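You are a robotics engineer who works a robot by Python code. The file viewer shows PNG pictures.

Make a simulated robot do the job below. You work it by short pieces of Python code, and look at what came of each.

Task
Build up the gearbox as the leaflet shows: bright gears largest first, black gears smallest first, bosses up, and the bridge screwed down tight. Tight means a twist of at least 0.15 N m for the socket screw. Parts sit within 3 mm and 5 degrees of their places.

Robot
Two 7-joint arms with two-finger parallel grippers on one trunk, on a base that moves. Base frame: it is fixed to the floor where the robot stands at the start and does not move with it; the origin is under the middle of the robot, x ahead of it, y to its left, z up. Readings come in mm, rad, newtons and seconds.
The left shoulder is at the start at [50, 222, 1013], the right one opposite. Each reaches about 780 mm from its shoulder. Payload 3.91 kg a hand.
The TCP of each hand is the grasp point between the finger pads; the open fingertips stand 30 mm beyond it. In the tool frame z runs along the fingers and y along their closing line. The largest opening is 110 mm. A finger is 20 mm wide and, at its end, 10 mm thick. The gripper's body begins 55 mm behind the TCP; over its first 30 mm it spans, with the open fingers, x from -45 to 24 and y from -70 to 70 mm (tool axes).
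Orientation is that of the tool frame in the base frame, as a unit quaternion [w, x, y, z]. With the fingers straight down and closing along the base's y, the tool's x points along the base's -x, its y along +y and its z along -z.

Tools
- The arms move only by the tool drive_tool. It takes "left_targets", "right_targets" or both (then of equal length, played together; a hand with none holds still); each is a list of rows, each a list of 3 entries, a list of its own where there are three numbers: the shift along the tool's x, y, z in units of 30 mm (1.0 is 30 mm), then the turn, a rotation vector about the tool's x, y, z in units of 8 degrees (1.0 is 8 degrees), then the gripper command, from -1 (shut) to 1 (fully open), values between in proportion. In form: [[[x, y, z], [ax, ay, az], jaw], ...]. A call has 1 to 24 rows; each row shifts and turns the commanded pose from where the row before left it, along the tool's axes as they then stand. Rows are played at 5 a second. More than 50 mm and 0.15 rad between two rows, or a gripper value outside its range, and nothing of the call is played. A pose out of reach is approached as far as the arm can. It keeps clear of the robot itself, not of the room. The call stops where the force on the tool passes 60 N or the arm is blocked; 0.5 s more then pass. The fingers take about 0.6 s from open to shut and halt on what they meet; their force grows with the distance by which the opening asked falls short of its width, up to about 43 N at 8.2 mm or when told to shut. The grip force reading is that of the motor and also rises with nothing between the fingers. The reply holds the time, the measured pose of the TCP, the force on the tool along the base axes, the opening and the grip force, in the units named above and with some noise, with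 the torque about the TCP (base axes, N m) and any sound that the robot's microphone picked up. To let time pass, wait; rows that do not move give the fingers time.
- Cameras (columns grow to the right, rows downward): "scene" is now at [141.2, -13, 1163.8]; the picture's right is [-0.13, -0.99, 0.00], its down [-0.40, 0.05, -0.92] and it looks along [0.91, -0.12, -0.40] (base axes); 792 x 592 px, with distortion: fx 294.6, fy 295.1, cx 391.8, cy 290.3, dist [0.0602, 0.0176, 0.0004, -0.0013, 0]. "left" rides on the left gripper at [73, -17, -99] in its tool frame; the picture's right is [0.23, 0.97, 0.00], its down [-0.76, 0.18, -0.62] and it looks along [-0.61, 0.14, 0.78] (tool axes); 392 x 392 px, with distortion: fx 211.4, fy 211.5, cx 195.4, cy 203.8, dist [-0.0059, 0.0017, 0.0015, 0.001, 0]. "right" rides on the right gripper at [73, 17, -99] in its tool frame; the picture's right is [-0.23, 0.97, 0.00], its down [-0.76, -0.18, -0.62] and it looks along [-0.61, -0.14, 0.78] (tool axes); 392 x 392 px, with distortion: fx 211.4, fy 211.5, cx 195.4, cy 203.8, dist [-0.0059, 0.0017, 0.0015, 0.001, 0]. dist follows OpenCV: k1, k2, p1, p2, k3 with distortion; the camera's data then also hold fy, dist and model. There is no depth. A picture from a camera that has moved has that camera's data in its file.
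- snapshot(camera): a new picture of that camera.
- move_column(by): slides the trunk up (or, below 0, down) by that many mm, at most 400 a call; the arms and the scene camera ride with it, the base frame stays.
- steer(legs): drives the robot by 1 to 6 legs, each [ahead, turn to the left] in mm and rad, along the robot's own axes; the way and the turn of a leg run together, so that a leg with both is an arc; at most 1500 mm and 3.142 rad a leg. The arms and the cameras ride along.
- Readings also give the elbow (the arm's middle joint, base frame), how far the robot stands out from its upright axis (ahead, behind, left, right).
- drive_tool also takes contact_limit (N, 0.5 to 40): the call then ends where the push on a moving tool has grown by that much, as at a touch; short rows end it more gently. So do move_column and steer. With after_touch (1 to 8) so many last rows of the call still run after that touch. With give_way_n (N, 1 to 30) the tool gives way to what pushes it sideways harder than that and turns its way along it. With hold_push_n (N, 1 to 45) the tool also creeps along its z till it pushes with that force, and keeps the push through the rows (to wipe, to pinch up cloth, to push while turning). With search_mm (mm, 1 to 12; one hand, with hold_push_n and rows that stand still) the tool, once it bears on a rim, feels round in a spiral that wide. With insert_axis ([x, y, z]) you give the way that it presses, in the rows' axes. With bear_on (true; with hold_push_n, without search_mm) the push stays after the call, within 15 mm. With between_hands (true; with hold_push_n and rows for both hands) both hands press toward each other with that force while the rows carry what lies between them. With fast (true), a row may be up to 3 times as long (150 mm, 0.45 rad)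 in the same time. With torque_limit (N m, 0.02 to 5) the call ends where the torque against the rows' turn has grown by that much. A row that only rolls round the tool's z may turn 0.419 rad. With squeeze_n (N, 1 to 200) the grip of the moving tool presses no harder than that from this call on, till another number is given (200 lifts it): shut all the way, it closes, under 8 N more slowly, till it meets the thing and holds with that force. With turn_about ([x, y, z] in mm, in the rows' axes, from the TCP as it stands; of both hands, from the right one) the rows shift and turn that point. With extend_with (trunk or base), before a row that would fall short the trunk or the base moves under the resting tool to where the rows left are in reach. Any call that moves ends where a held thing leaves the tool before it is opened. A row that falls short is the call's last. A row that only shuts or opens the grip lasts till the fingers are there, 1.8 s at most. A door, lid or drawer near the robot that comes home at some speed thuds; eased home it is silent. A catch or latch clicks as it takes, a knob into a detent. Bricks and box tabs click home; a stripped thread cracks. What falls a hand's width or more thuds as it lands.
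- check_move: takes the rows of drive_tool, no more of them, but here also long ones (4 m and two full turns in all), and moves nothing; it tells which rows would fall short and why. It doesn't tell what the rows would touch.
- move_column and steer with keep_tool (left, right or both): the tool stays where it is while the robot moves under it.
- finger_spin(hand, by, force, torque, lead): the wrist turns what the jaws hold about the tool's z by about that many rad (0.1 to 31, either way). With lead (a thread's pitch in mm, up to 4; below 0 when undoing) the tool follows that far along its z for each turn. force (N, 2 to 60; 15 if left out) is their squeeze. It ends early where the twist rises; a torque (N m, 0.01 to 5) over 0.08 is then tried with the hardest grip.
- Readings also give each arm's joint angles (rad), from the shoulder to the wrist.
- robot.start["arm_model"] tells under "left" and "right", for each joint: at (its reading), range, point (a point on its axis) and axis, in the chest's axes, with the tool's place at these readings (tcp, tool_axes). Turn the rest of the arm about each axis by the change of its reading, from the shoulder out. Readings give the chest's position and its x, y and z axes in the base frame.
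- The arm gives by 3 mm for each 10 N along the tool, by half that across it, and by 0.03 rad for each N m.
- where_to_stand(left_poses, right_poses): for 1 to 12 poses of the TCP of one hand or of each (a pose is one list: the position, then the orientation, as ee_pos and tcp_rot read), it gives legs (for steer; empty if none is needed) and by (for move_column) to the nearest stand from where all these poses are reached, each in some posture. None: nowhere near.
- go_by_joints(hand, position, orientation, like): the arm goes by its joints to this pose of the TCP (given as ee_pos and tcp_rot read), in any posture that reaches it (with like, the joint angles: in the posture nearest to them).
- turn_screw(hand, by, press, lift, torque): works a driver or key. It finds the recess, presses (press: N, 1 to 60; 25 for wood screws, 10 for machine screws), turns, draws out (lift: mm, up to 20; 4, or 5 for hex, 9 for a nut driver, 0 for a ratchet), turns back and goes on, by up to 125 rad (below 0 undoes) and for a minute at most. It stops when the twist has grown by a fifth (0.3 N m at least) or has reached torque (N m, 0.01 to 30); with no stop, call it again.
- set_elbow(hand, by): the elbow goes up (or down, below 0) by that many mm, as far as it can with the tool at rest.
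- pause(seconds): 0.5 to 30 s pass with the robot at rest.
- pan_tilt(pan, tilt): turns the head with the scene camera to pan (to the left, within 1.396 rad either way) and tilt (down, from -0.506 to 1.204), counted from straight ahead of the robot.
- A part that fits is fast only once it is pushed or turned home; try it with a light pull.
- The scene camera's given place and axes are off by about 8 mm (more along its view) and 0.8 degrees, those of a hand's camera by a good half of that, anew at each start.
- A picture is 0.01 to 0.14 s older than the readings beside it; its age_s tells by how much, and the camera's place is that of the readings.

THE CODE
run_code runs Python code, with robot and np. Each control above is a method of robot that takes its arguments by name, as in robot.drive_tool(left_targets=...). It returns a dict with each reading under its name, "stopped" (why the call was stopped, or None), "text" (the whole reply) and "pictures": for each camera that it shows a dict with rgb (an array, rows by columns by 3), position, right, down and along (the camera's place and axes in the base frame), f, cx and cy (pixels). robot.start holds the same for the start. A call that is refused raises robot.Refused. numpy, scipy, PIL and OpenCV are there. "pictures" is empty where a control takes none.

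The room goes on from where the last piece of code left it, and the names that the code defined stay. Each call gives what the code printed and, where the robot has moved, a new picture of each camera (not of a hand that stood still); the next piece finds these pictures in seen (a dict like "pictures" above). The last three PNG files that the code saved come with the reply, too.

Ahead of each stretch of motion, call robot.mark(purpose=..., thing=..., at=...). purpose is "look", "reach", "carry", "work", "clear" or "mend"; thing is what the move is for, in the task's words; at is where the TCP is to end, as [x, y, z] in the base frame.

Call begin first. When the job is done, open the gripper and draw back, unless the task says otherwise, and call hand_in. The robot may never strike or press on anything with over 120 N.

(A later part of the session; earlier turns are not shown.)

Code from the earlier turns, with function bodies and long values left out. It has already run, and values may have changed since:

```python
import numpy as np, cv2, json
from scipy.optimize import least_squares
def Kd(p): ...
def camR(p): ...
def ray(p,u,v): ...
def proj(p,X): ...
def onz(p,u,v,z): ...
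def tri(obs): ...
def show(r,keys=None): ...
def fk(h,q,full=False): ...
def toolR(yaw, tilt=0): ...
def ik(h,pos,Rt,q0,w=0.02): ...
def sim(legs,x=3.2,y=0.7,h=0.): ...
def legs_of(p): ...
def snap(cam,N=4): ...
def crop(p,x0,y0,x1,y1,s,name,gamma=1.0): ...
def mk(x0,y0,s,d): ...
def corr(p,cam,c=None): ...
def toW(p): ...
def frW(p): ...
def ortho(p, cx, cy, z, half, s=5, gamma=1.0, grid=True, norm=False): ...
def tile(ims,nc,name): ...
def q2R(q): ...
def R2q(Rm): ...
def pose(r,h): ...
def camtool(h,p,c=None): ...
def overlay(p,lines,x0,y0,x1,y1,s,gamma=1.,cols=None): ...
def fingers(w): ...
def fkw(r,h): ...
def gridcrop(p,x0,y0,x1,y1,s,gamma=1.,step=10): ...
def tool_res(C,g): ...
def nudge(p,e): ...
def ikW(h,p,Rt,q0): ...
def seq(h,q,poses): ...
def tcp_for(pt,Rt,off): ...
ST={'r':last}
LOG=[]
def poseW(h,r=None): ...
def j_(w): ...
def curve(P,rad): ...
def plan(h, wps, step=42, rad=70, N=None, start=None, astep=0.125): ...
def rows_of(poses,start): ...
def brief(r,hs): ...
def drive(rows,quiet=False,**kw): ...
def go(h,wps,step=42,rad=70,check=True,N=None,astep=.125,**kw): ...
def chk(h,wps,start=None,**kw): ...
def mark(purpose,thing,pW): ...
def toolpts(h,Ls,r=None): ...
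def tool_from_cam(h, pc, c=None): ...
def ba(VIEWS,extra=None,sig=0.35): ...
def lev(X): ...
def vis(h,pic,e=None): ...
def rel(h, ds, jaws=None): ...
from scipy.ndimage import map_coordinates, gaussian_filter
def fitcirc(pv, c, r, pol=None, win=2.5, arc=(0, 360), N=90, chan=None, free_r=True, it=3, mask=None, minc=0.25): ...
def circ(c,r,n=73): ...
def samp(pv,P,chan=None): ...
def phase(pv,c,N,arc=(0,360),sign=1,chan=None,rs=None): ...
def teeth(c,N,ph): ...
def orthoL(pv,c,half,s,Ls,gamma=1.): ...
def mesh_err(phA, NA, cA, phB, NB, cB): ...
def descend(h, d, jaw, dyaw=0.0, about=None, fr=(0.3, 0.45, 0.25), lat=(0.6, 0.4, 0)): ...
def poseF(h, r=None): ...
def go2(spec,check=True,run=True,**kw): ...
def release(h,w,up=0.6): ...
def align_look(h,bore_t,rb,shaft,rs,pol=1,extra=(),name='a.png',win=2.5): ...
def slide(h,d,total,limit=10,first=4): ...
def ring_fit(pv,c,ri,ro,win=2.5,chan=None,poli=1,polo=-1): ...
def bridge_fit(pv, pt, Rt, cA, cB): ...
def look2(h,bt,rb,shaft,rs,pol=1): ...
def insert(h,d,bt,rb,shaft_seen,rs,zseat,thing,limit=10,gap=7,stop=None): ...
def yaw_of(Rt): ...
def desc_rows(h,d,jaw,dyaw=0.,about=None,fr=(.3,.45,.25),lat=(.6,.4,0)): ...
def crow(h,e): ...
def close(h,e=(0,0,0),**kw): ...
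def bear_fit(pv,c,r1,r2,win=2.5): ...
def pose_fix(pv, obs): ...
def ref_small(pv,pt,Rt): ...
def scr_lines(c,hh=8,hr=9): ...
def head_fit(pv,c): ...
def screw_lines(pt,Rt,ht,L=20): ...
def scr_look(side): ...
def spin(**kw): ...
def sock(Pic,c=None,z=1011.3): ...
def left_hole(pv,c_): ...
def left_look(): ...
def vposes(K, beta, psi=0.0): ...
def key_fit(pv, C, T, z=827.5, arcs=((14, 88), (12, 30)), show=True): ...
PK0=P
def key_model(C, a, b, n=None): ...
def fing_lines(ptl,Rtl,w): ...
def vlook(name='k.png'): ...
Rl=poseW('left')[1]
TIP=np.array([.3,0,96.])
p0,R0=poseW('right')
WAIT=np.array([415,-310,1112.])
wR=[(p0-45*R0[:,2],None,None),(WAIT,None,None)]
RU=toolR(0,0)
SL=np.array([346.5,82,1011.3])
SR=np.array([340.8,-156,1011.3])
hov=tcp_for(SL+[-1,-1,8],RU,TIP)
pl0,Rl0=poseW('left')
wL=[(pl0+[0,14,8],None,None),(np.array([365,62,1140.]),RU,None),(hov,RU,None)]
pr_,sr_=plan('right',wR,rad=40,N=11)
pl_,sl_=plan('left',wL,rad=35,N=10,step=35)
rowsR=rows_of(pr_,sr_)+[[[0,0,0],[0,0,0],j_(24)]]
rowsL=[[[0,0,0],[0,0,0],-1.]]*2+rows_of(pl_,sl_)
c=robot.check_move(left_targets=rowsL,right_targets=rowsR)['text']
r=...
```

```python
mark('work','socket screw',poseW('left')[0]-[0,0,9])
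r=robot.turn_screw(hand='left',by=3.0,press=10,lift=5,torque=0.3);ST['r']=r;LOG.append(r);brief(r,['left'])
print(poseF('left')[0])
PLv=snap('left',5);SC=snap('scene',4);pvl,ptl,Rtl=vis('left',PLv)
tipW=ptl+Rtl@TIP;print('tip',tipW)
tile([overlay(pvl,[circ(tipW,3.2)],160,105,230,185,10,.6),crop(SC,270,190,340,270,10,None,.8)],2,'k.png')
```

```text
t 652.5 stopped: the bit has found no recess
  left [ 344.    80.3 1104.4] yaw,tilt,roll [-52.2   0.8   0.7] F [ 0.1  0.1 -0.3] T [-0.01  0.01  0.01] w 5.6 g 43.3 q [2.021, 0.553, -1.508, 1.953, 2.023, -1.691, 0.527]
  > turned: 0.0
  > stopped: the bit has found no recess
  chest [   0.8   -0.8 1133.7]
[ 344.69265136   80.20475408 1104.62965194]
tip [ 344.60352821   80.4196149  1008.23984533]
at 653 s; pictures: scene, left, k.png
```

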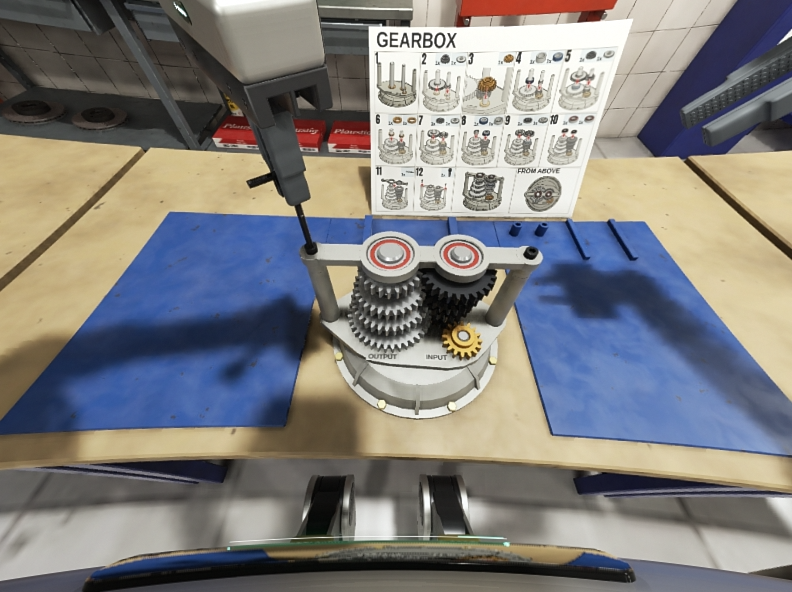

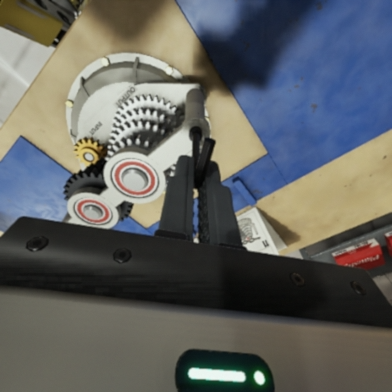

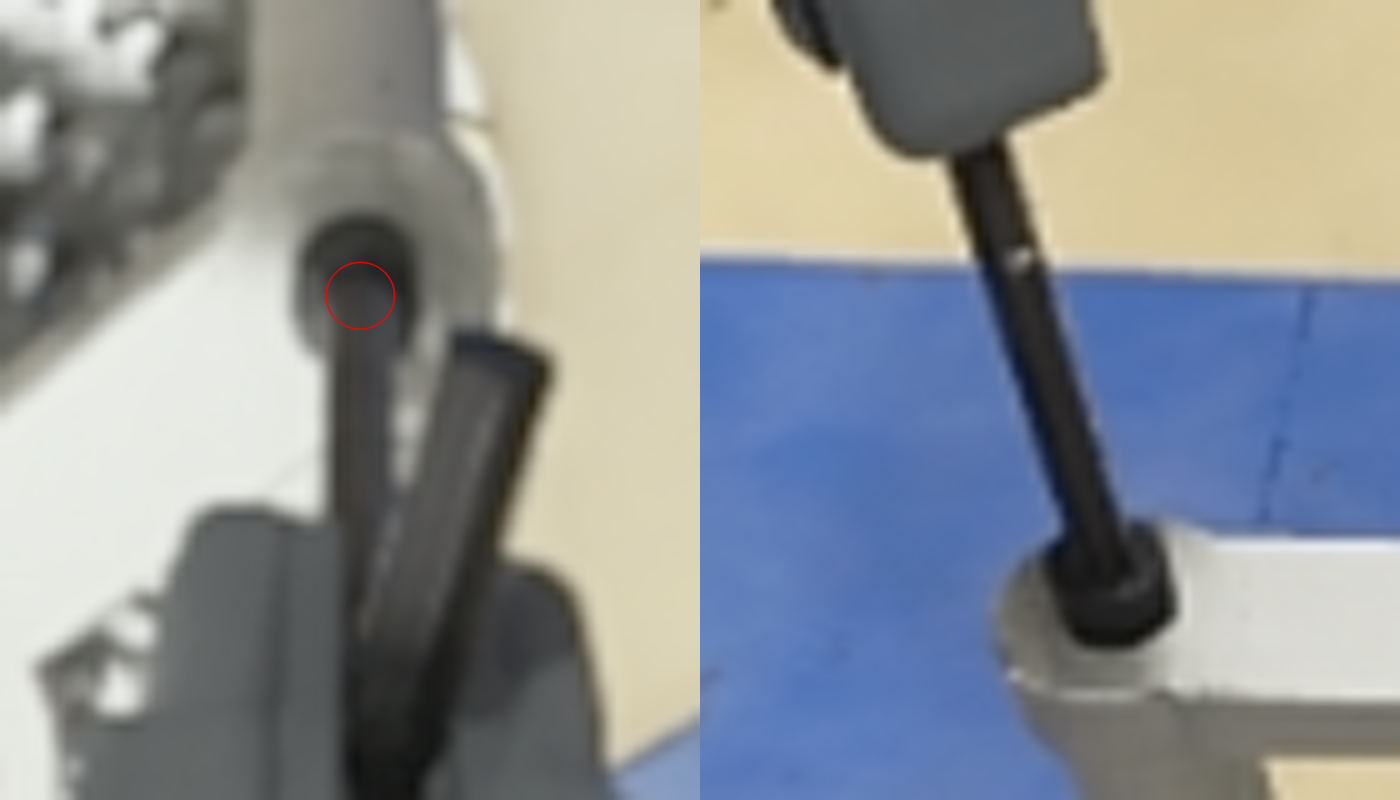

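```python
s_=corr(snap('scene',8),'scene');PRv=snap('right',6);pv,pt,Rt=vis('right',PRv)
# white dot on the key: its place along the leg, from the pick-up picture
pv0,pt0,Rt0=vis('right',PK0);dW=toW(onz(pv0,193.5,159.2,(pt0+Rt0@np.array([0,0,24.]))[2]));print('dot in right tool',Rt0.T@(dW-pt0))
sd=61.8-(Rt0.T@(dW-pt0))[0]
pl,Rl=poseF('left')
def kl(pl,Rl,zc=4.):
    C=pl+Rl@np.array([.3,0,zc]);Ls=key_model(C,Rl[:,2],Rl[:,0]);Ls.append(circ(C+sd*Rl[:,2],1.));return Ls+fing_lines(pl,Rl,5.6)
tile([overlay(s_,kl(pl,Rl)+[circ([346,81.2,1011.3],6.5),circ([346,81.2,1003.2],6.5)],240,150,340,270,8,.8),crop(s_,240,150,340,270,8,None,.8)],2,'k.png')
```

```text
dot in right tool [17.3471447  -0.00112177 23.97887969]
at 653 s; pictures: k.png
```

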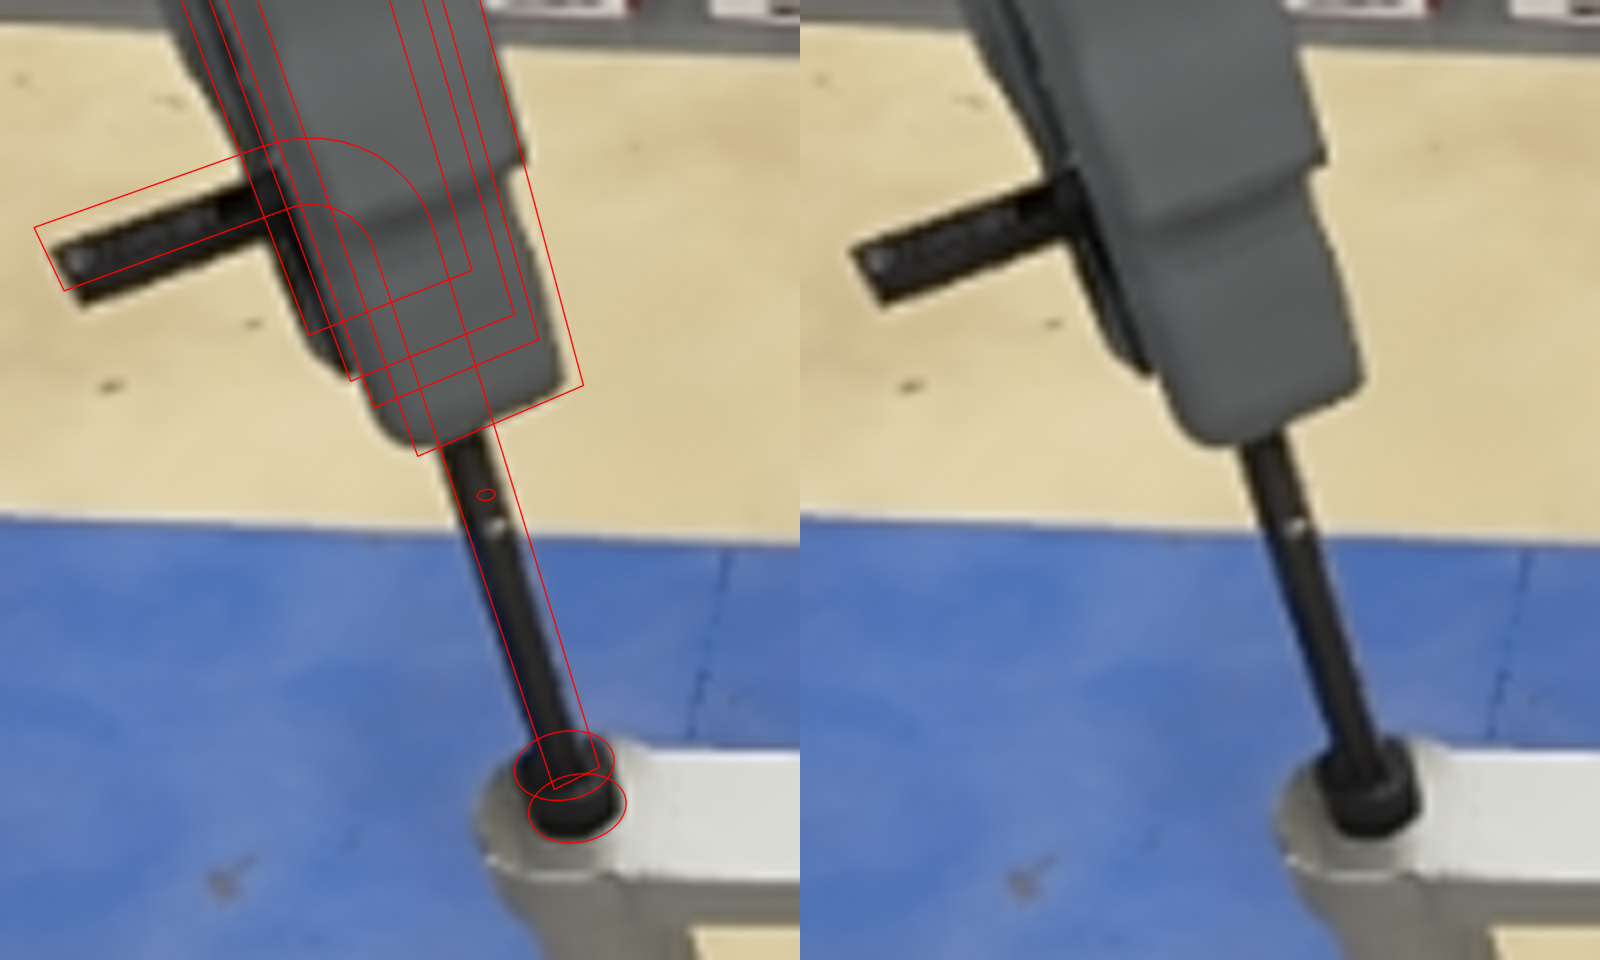

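```python
mark('work','socket screw',poseW('left')[0])
rows=[[[0,0,0],[0,0,0],-1.]]*2+[[[0,0,0],[0,0,3./8],-1.]]*20
r=drive({'left':rows},hold_push_n=6,torque_limit=0.3)
print(poseF('left')[0])
PLv=snap('left',5);SC=snap('scene',4);pvl,ptl,Rtl=vis('left',PLv)
tipW=ptl+Rtl@TIP;print('tip',tipW)
tile([overlay(pvl,[circ(tipW,3.2)],160,105,230,185,10,.6),crop(SC,240,150,340,270,7,None,.8)],2,'k.png')
```

```text
t 660.2 stopped: stopped in row 19 (left hand): the torque grew by the amount asked; the commanded pose is now the measured one
  left [ 344.9   81.9 1104.1] yaw,tilt,roll [-99.8   0.3   1.2] F [ 0.6  1.1 -0.1] T [-0.    0.03  0.09] w 5.7 g 43.1 q [1.904, 0.545, -1.377, 1.955, 1.962, -1.78, -0.262]
  > left joints allow a turn about the tool's z of: [2.793, -4.014]
  > stopped in row 19 (left hand): the torque grew by the amount asked; the commanded pose is now the measured one
  chest [   0.7   -0.8 1133.6]
[ 345.37129965   81.21723603 1104.26915714]
tip [ 346.09429718   80.31653817 1007.2542662 ]
at 660 s; pictures: scene, left, k.png
```

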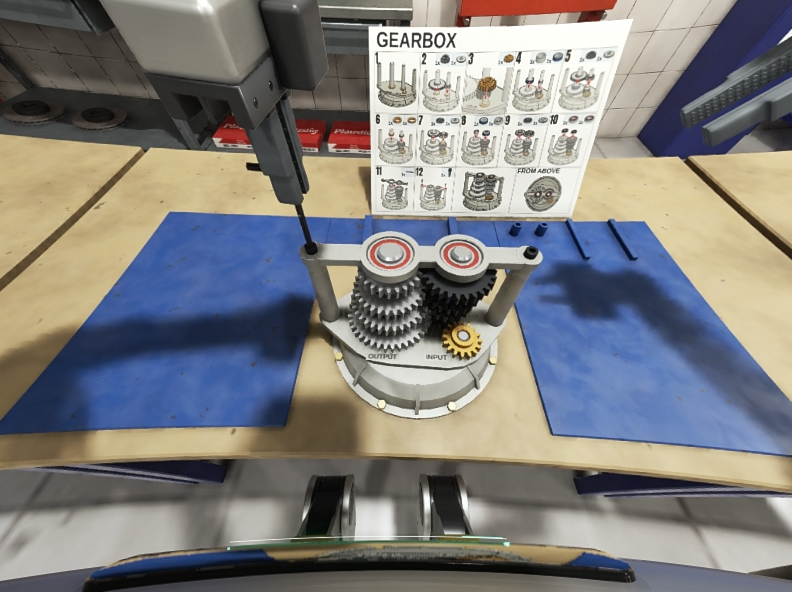

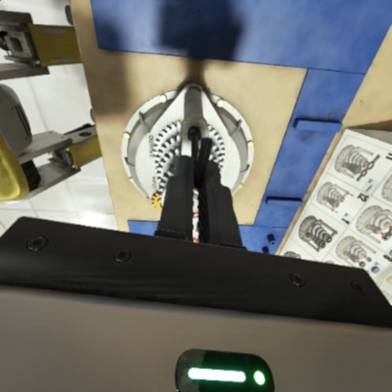

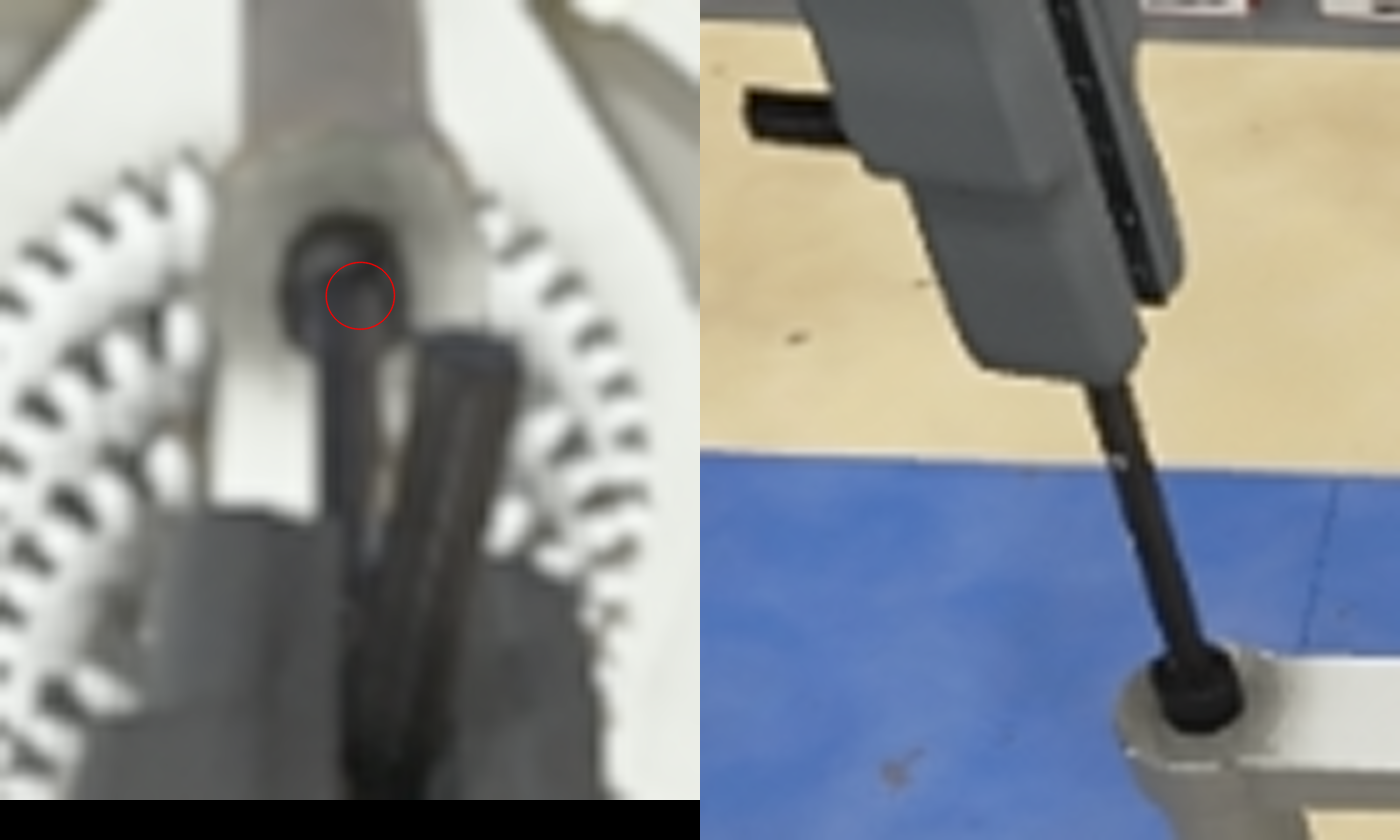

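```python
ZIN=poseF('left')[0][2]
p0,R0=poseW('left');mark('clear','socket screw',p0+[0,0,12])
rows=[[[0,0,0],[0,0,-3.5/8],-1.],[[0,0,-2/30],[0,0,-1.5/8],-1.],[[0,0,-4/30],[0,0,0],-1.],[[0,0,-5/30],[0,0,0],-1.]]
r=drive({'left':rows},contact_limit=10)
if r['stopped'] is None:
    RU2=toolR(np.radians(20),0);p0,R0=poseW('left')
    hov=np.array([340.0,-157.3,ZIN+13.5])
    wps=[(p0+[0,-25,16],toolR(np.radians(-88),0),None),(hov+[0,25,16],toolR(np.radians(12),0),None),(hov,RU2,None)]
    mark('carry','hex key',hov)
    r=go('left',wps,rad=25,astep=.135)
    if r is not None:
        PLv=snap('left',5);SC=snap('scene',6);PRv=snap('right',5);pvl,ptl,Rtl=vis('left',PLv);s_=corr(SC,'scene');pv,pt,Rt=vis('right',PRv)
        TIP=np.array([.3,0,98.]);tipW=ptl+Rtl@TIP;print('tip',tipW,poseF('left')[0],ptl)
        tile([overlay(pvl,[circ(tipW,3.2),circ(SR,6.5)],160,105,230,185,8,.6),crop(SC,505,200,575,275,8,None,.8),crop(PRv,95,55,165,125,8,None,.8)],3,'k.png')
```

```text
t 661.4 stopped: None
  left [ 343.4   80.5 1114.8] yaw,tilt,roll [-95.3   0.2   1.2] F [0.1 1.2 0.2] T [0.01 0.   0.03] w 5.6 g 43.3 q [1.93, 0.539, -1.368, 1.936, 1.988, -1.796, -0.187]
  > left joints allow a turn about the tool's z of: [2.793, -3.84]
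  chest [   0.7   -0.8 1133.7]
t 665.0 stopped: None
  left [ 341.5 -157.5 1119.8] yaw,tilt,roll [20.2  0.2 -0.2] F [ 0.1  1.  -0.3] T [-0.05 -0.02 -0.03] w 5.6 g 42.6 q [2.19, -0.265, -1.662, 1.18, 2.215, -1.574, 1.77]
  > left joints allow a turn about the tool's z of: [4.887, -1.047]
  chest [   0.8   -0.7 1133.6]
tip [ 340.51927866 -158.08414851 1021.00567522] [ 341.64658159 -157.74134256 1119.48926634] [ 340.31278727 -157.9632776  1119.00584232]
at 665 s; pictures: scene, left, k.png
```

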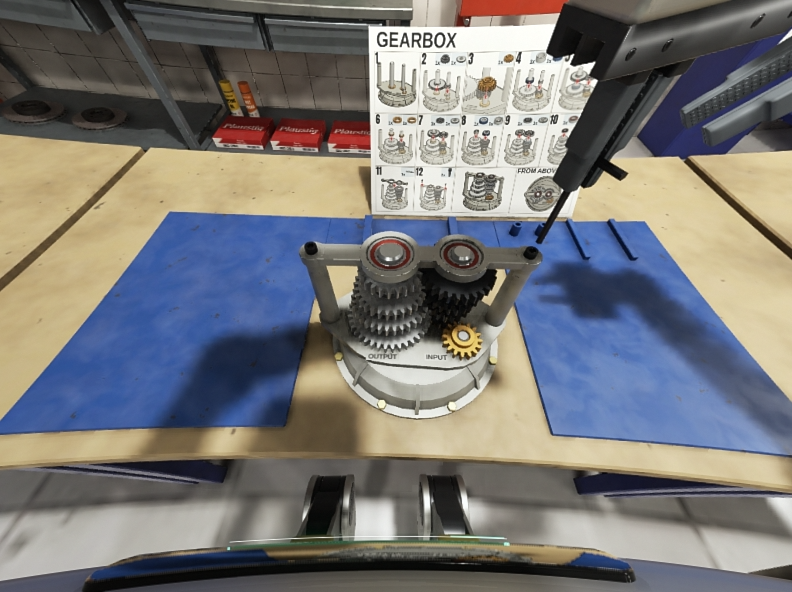

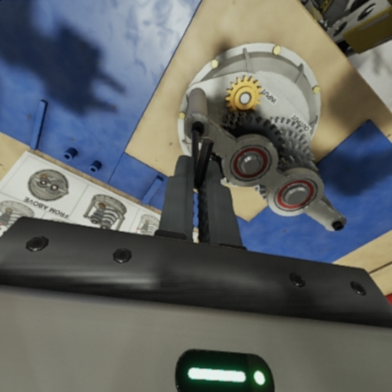

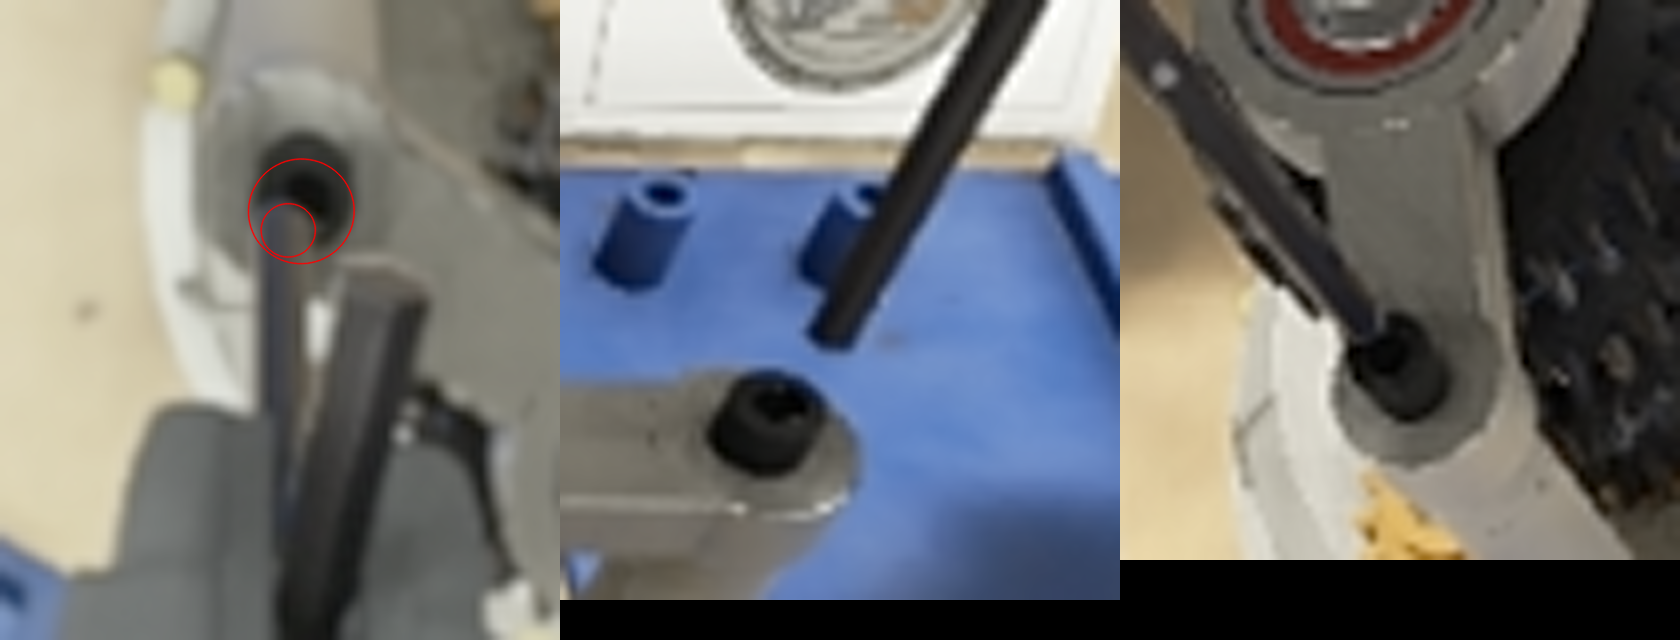

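```python
def rel_tip(obs,S):
    # obs: (picture, socket pixel, tip pixel); each view is shifted so that it sees the socket at S
    def res(x):
        out=[]
        for p_,s_px,t_px in obs:
            out+=list(proj(p_,frW(np.array([S+x])))[0]-proj(p_,frW(np.array([S])))[0]-(np.array(t_px)-np.array(s_px)))
        return out
    s=least_squares(res,[0,0,5.]);return s.x.round(2),np.round(s.fun,2)
print(rel_tip([(pvl,(197.75,128.9),(194.9,132.75)),(s_,(532.25,249.75),(538.6,241.4)),(pv,(128,98.25),(124.75,95.1))],SR))
```

```text
(array([ 1.29, -2.67, 10.46]), array([-0.22, -0.24,  0.08,  0.21,  0.16, -0.52]))
at 665 s; pictures: none, as the robot has not moved
```

```python
mark('work','socket screw',poseW('left')[0]+[-1.3,2.7,-15])
r=drive({'left':rel('left',[[-.7,2.4,-3.5],[0,0,-2.]])})
PLv=snap('left',5);SC=snap('scene',6);PRv=snap('right',5);pvl,ptl,Rtl=vis('left',PLv);s_=corr(SC,'scene');pv,pt,Rt=vis('right',PRv)
print(poseF('left')[0])
def cross(im,pts,x0,y0,s):
    im=im.copy()
    for u,v in pts: cv2.drawMarker(im,(int((u-x0+.5)*s),int((v-y0+.5)*s)),(255,0,0),cv2.MARKER_CROSS,8,1)
    return im
def pred(p_,s_px,x): return np.array(s_px)+proj(p_,frW(np.array([SR+x])))[0]-proj(p_,frW(np.array([SR])))[0]
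x=np.array([0,0,4.5])
tile([crop(PLv,178,110,218,155,13,None,.6),cross(crop(SC,515,225,555,270,13,None,.7),[(532.25,249.75),pred(s_,(532.25,249.75),x),pred(s_,(532.25,249.75),x+[0,0,15])],515,225,13),cross(crop(PRv,105,72,145,117,13,None,.7),[(128,98.25),pred(pv,(128,98.25),x),pred(pv,(128,98.25),x+[0,0,15])],105,72,13)],3,'k.png')
```

```text
t 665.8 stopped: None
  left [ 340.5 -154.2 1114.7] yaw,tilt,roll [20.1  0.2 -0.3] F [-0.7  0.5 -0.4] T [0.   0.04 0.01] w 5.6 g 42.3 q [2.183, -0.248, -1.665, 1.213, 2.208, -1.559, 1.778]
  > left joints allow a turn about the tool's z of: [4.887, -1.222]
  chest [   0.8   -0.7 1133.6]
[ 340.91908935 -154.19241874 1114.60885919]
at 666 s; pictures: scene, left, k.png
```

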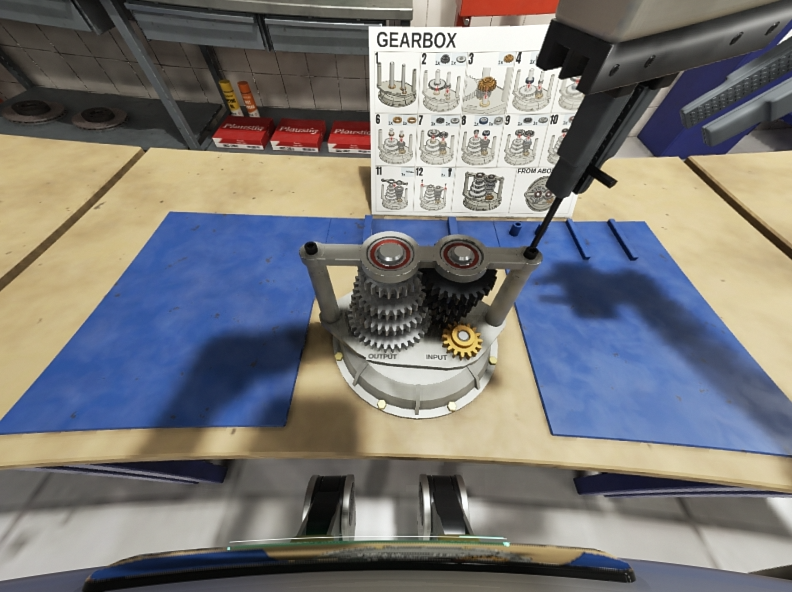

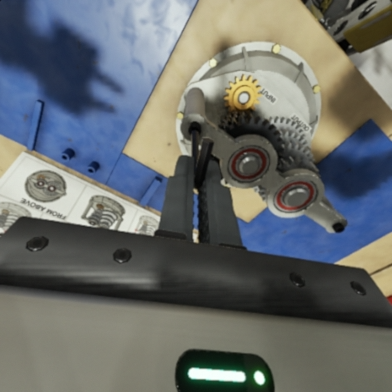

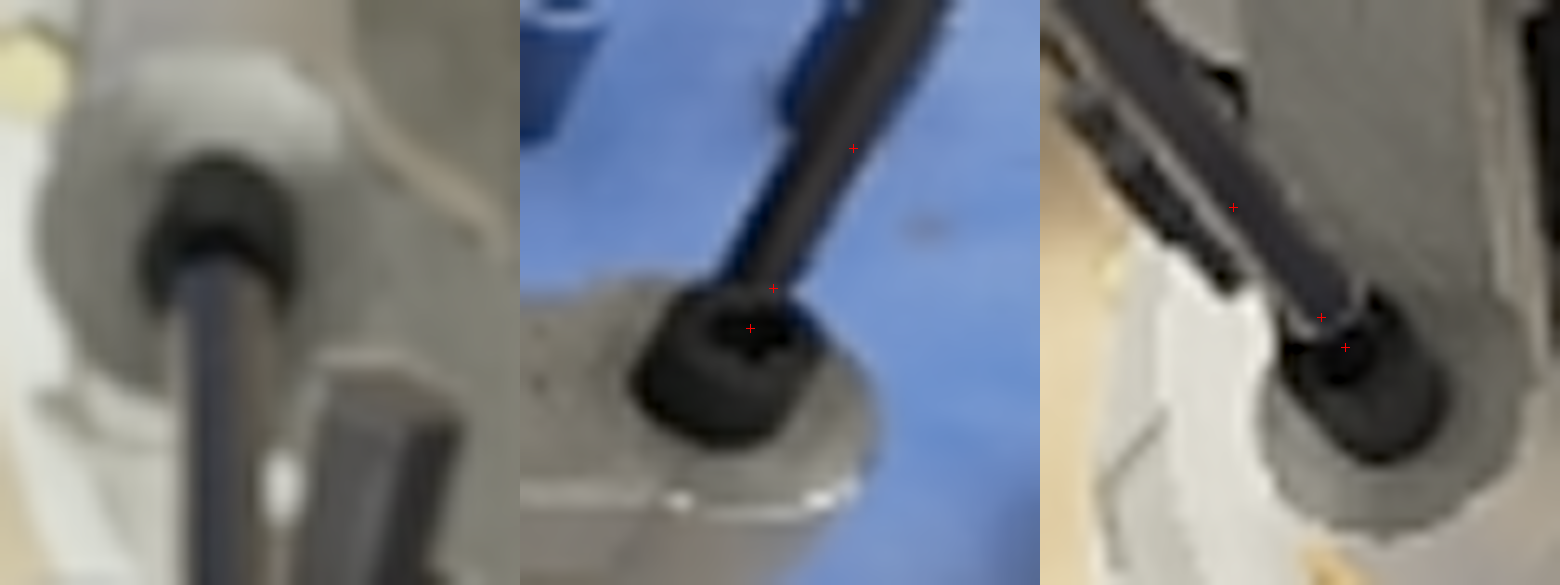

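```python
r=drive({'left':rel('left',[[-.5,-.8,-1.5],[0,0,-3.],[0,0,-3.],[0,0,-3.],[0,0,-3.]])},contact_limit=5)
print(poseF('left')[0],'seated at',ZIN)
PLv=snap('left',5);SC=snap('scene',6);PRv=snap('right',5)
tile([crop(PLv,178,110,218,155,13,None,.6),cross(crop(SC,515,225,555,270,13,None,.7),[(532.25,249.75),pred(s_,(532.25,249.75),x+[0,0,15])],515,225,13),cross(crop(PRv,105,72,145,117,13,None,.7),[(128,98.25),pred(pv,(128,98.25),x+[0,0,15])],105,72,13)],3,'k.png')
```

```text
t 667.1 stopped: stopped in row 4 (left hand): the force on the tool changed by as much as was asked; the commanded pose now lies on the row's line, as far along as the tool got
  left [ 340.1 -154.7 1109.6] yaw,tilt,roll [20.1  0.2 -0.2] F [0.8 0.1 1. ] T [-0.02 -0.01 -0.01] w 5.6 g 43.0 q [2.189, -0.253, -1.686, 1.218, 2.22, -1.538, 1.775]
  > left joints allow a turn about the tool's z of: [4.887, -1.222]
  > stopped in row 4 (left hand): the force on the tool changed by as much as was asked; the commanded pose now lies on the row's line, as far along as the tool got
  chest [   0.7   -0.7 1133.5]
[ 340.75400688 -155.11482378 1109.54850787] seated at 1104.269157137951
at 667 s; pictures: scene, left, k.png
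```

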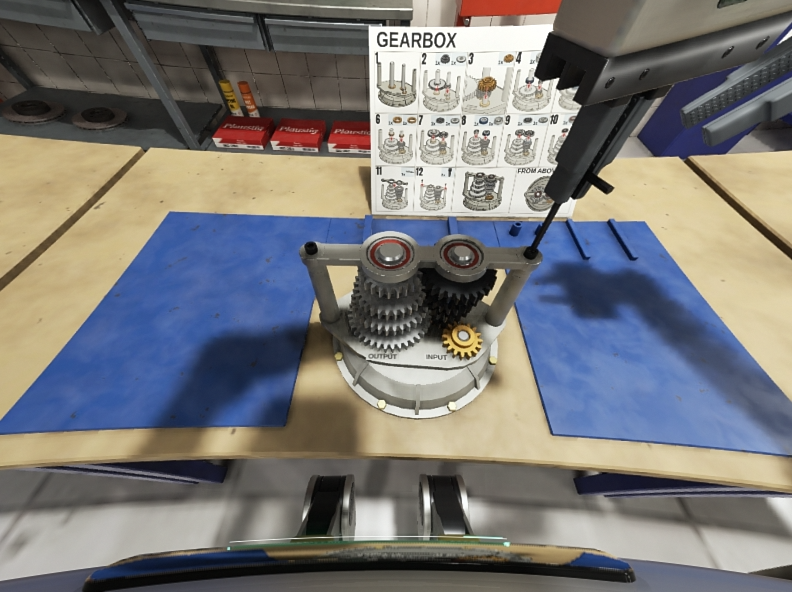

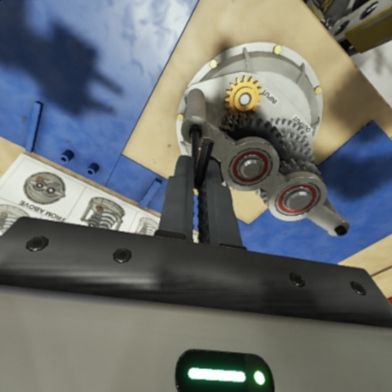

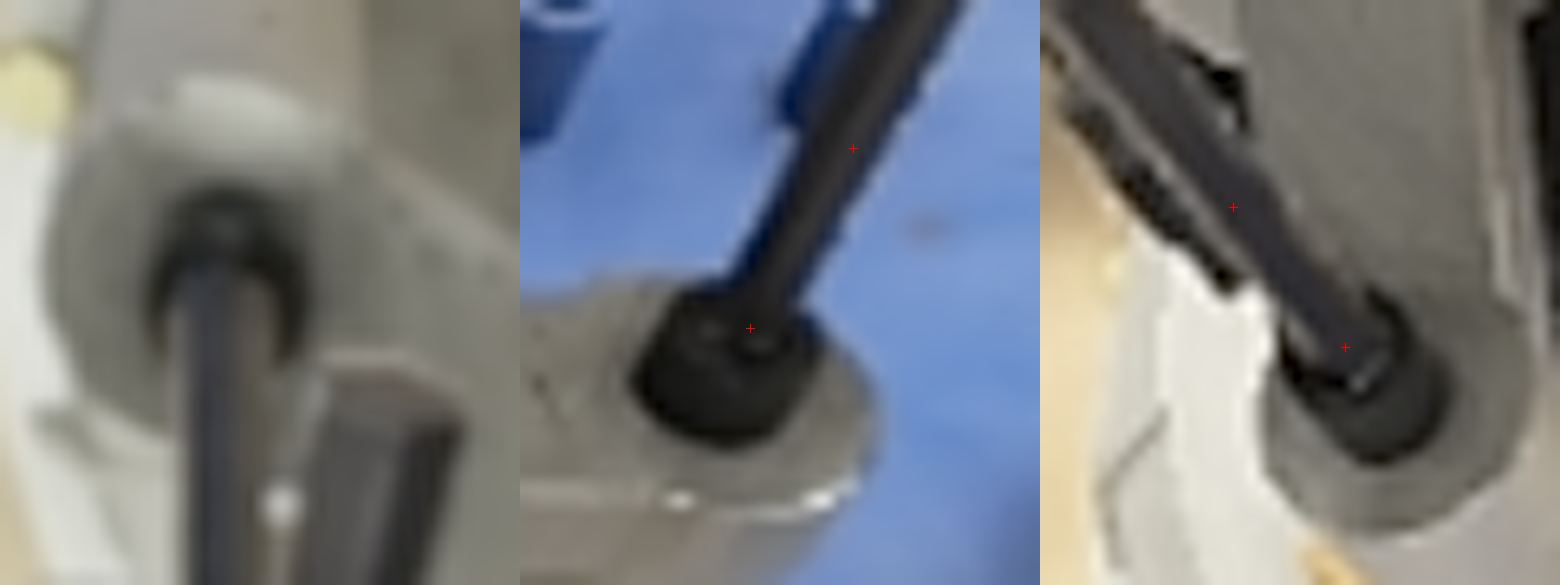

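```python
rows=[[[0,0,0],[0,0,0],-1.]]*2+[[[0,0,0],[0,0,3./8],-1.]]*22
r=drive({'left':rows},hold_push_n=7,torque_limit=0.1)
print(poseF('left')[0],'seated at',ZIN)
PLv=snap('left',5);SC=snap('scene',6);PRv=snap('right',5)
tile([crop(PLv,178,110,218,155,13,None,.6),cross(crop(SC,515,225,555,270,13,None,.7),[(532.25,249.75),pred(s_,(532.25,249.75),x+[0,0,15])],515,225,13),cross(crop(PRv,105,72,145,117,13,None,.7),[(128,98.25),pred(pv,(128,98.25),x+[0,0,15])],105,72,13)],3,'k.png')
```

```text
t 672.3 stopped: None
  left [ 340.7 -155.  1109. ] yaw,tilt,roll [-45.4   0.2  -0.1] F [-0.1 -0.1  8. ] T [-0.03 -0.    0.06] w 5.6 g 43.1 q [2.037, -0.251, -1.511, 1.21, 2.014, -1.665, 0.703]
  > left joints allow a turn about the tool's z of: [3.665, -2.443]
  chest [  -0.5   -0.6 1132.9]
[ 341.06309333 -155.64301441 1108.85176956] seated at 1104.269157137951
at 672 s; pictures: scene, left, k.png
```

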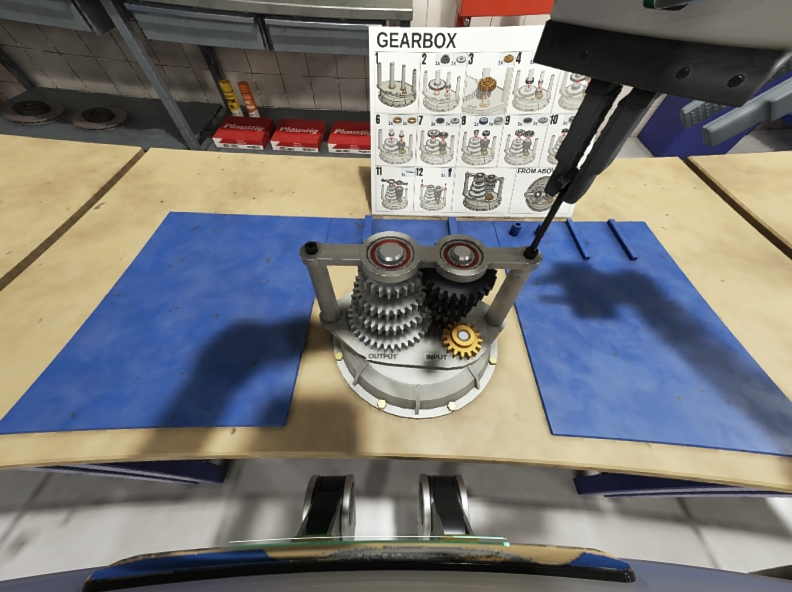

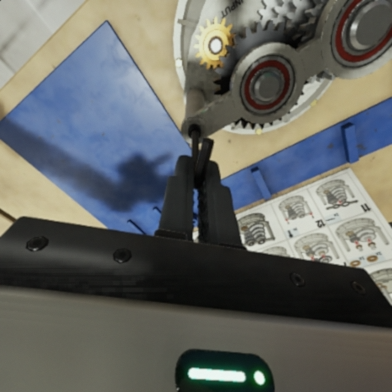

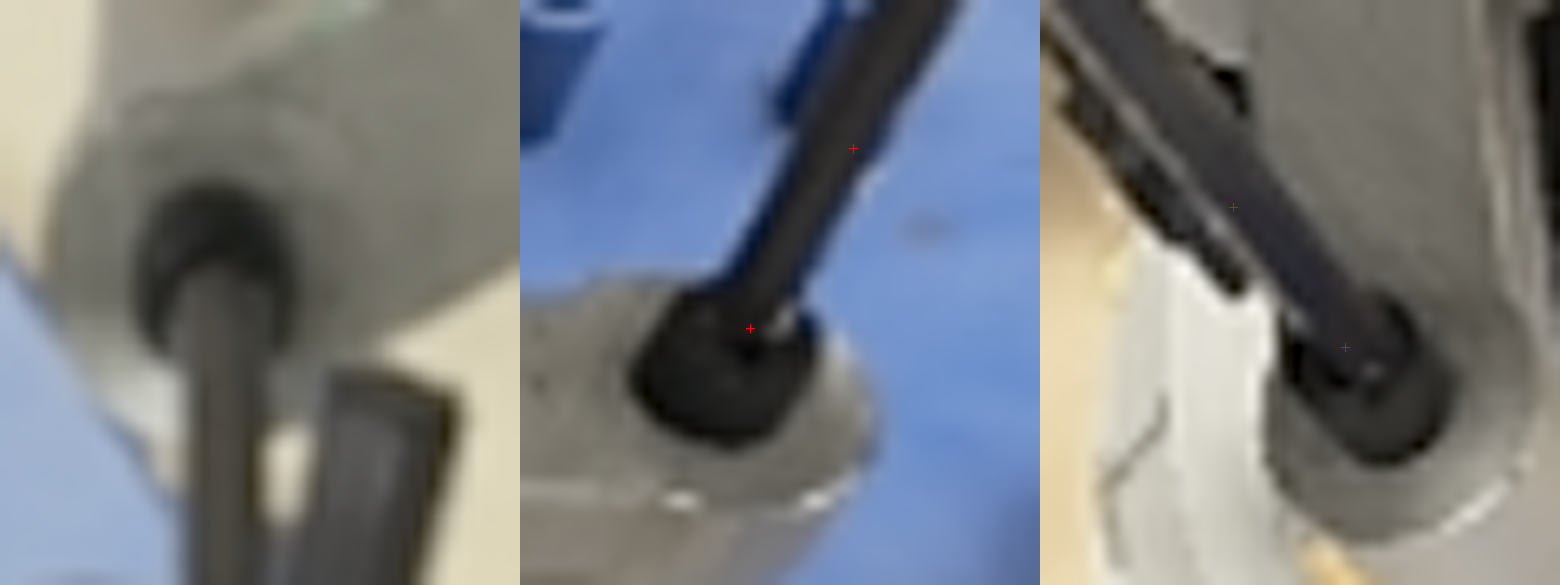

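```python
def axis_off(p_,S,zs_head,zs_key,name,ch=(.33,.33,.33)):
    o=toW(p_['position']);v=S-o;v[2]=0;v/=np.linalg.norm(v);u=np.array([-v[1],v[0],0]);g=np.asarray(p_['rgb'],float)@np.array(ch)
    os_=np.arange(-12,12.01,.1);zs=np.arange(1045,995,-.1)
    Pq=np.array([S[0],S[1],0])+os_[None,:,None]*u+zs[:,None,None]*np.array([0,0,1.]);uv=proj(p_,frW(Pq.reshape(-1,3)))
    I=map_coordinates(g,[uv[:,1],uv[:,0]],order=3,mode='nearest').reshape(len(zs),-1)
    def mid(z,w):
        row=gaussian_filter(I[np.abs(zs-z)<.6].mean(0),2);D=np.gradient(row)
        m1=(os_>-w-2.6)&(os_<-w+2.6);m2=(os_>w-2.6)&(os_<w+2.6)
        a=os_[m1][D[m1].argmin()];b=os_[m2][D[m2].argmax()];return (a+b)/2,b-a
    H=[mid(z,6.5) for z in zs_head];K=[mid(z,3.2) for z in zs_key]
    f=np.polyfit(zs_key,[k[0] for k in K],1)
    print(name,'u',u.round(2),'head',np.round(H,2).tolist(),'key',np.round(K,2).tolist(),'off',round(np.mean([k[0] for k in K[:3]])-np.mean([h[0] for h in H]),2))
    return (np.clip(I/max(I.max(),1),0,1)**.6*255).astype(np.uint8)[...,None].repeat(3,2)[:,::-1]
pvl,ptl,Rtl=vis('left',PLv);s_=corr(SC,'scene');pv,pt,Rt=vis('right',PRv)
ims=[axis_off(s_,SR+[-.7,1.5,0],[1005,1007,1009],[1022,1025,1028,1031,1040],'scene',(0,.3,.7)),axis_off(pv,SR,[1005,1007,1009],[1024,1027,1030,1033,1040],'right'),axis_off(pvl,SR+[-1,-1,0],[1005,1007,1009],[1036,1039,1042],'left')]
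tile([cv2.resize(i,None,fx=2,fy=2) for i in ims],3,'k.png')
```

```text
scene u [0.56 0.83 0.  ] head [[0.05, 12.7], [-0.1, 12.8], [-0.25, 12.7]] key [[0.55, 5.9], [0.65, 5.9], [0.9, 5.8], [1.7, 8.2], [1.8, 8.0]] off 0.8
right u [-0.88 -0.47  0.  ] head [[1.0, 12.6], [1.35, 12.3], [1.15, 12.5]] key [[1.35, 8.9], [1.35, 8.9], [1.35, 8.9], [-0.45, 5.5], [-1.75, 7.9]] off 0.18
left u [0.56 0.83 0.  ] head [[0.25, 12.5], [0.3, 12.4], [0.3, 12.2]] key [[1.15, 5.7], [1.15, 5.5], [1.15, 5.5]] off 0.87
at 672 s; pictures: k.png
```

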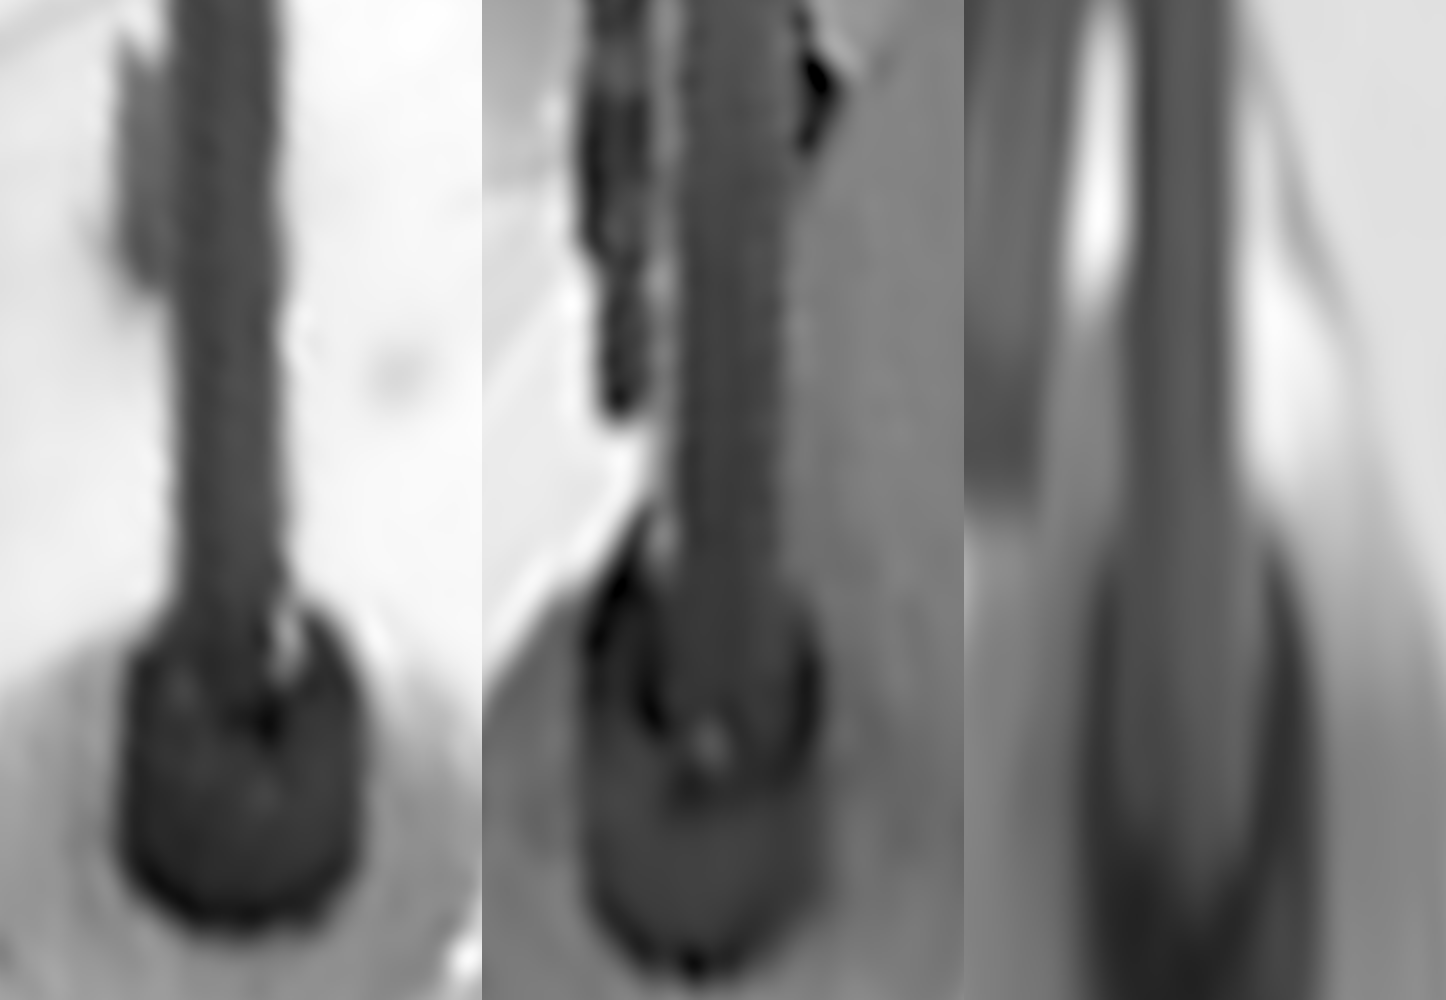

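```python
Rl=poseW('left')[1];dt=Rl.T@np.array([-1.0,-.35,0])/30
rows=[[[float(dt[0]),float(dt[1]),0],[0,0,1./8],-1.]]+[[[0,0,0],[0,0,3./8],-1.]]*21
r=drive({'left':rows},hold_push_n=5,torque_limit=0.1)
print(poseF('left')[0],'seated at',ZIN)
PLv=snap('left',5);SC=snap('scene',6);PRv=snap('right',5)
pvl,ptl,Rtl=vis('left',PLv);s_=corr(SC,'scene');pv,pt,Rt=vis('right',PRv)
ims=[axis_off(s_,SR+[-.7,1.5,0],[1005,1007,1009],[1022,1025,1028,1031,1040],'scene',(0,.3,.7)),axis_off(pv,SR,[1005,1007,1009],[1024,1027,1030,1033,1040],'right'),axis_off(pvl,SR+[-1,-1,0],[1005,1007,1009],[1036,1039,1042],'left')]
tile([cv2.resize(i,None,fx=2,fy=2) for i in ims],3,'k.png')
```

```text
t 673.8 stopped: stopped in row 5 (left hand): the torque grew by the amount asked; the commanded pose is now the measured one
  left [ 339.7 -156.3 1105.7] yaw,tilt,roll [-54.1   0.5  -0.2] F [ 0.3 -0.6 -0.6] T [ 0.02 -0.02  0.01] w 5.6 g 43.2 q [2.016, -0.248, -1.492, 1.222, 1.988, -1.674, 0.569]
  > left joints allow a turn about the tool's z of: [3.491, -2.618]
  > stopped in row 5 (left hand): the torque grew by the amount asked; the commanded pose is now the measured one
  chest [   0.    -0.6 1132.7]
[ 340.37746137 -156.08583015 1105.90838293] seated at 1104.269157137951
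scene u [0.56 0.83 0.  ] head [[-0.05, 12.7], [-0.15, 12.9], [-0.15, 12.7]] key [[0.2, 6.4], [0.25, 6.3], [0.45, 6.1], [1.45, 8.7], [1.6, 8.4]] off 0.42
right u [-0.88 -0.47  0.  ] head [[1.4, 11.6], [1.2, 12.0], [1.05, 12.5]] key [[1.75, 8.1], [1.75, 8.1], [1.7, 8.2], [0.3, 5.6], [-1.2, 9.0]] off 0.52
left u [0.67 0.74 0.  ] head [[-0.0, 12.6], [0.05, 12.3], [0.1, 12.0]] key [[0.55, 5.7], [0.65, 5.9], [0.6, 5.8]] off 0.55
at 674 s; pictures: scene, left, k.png
```

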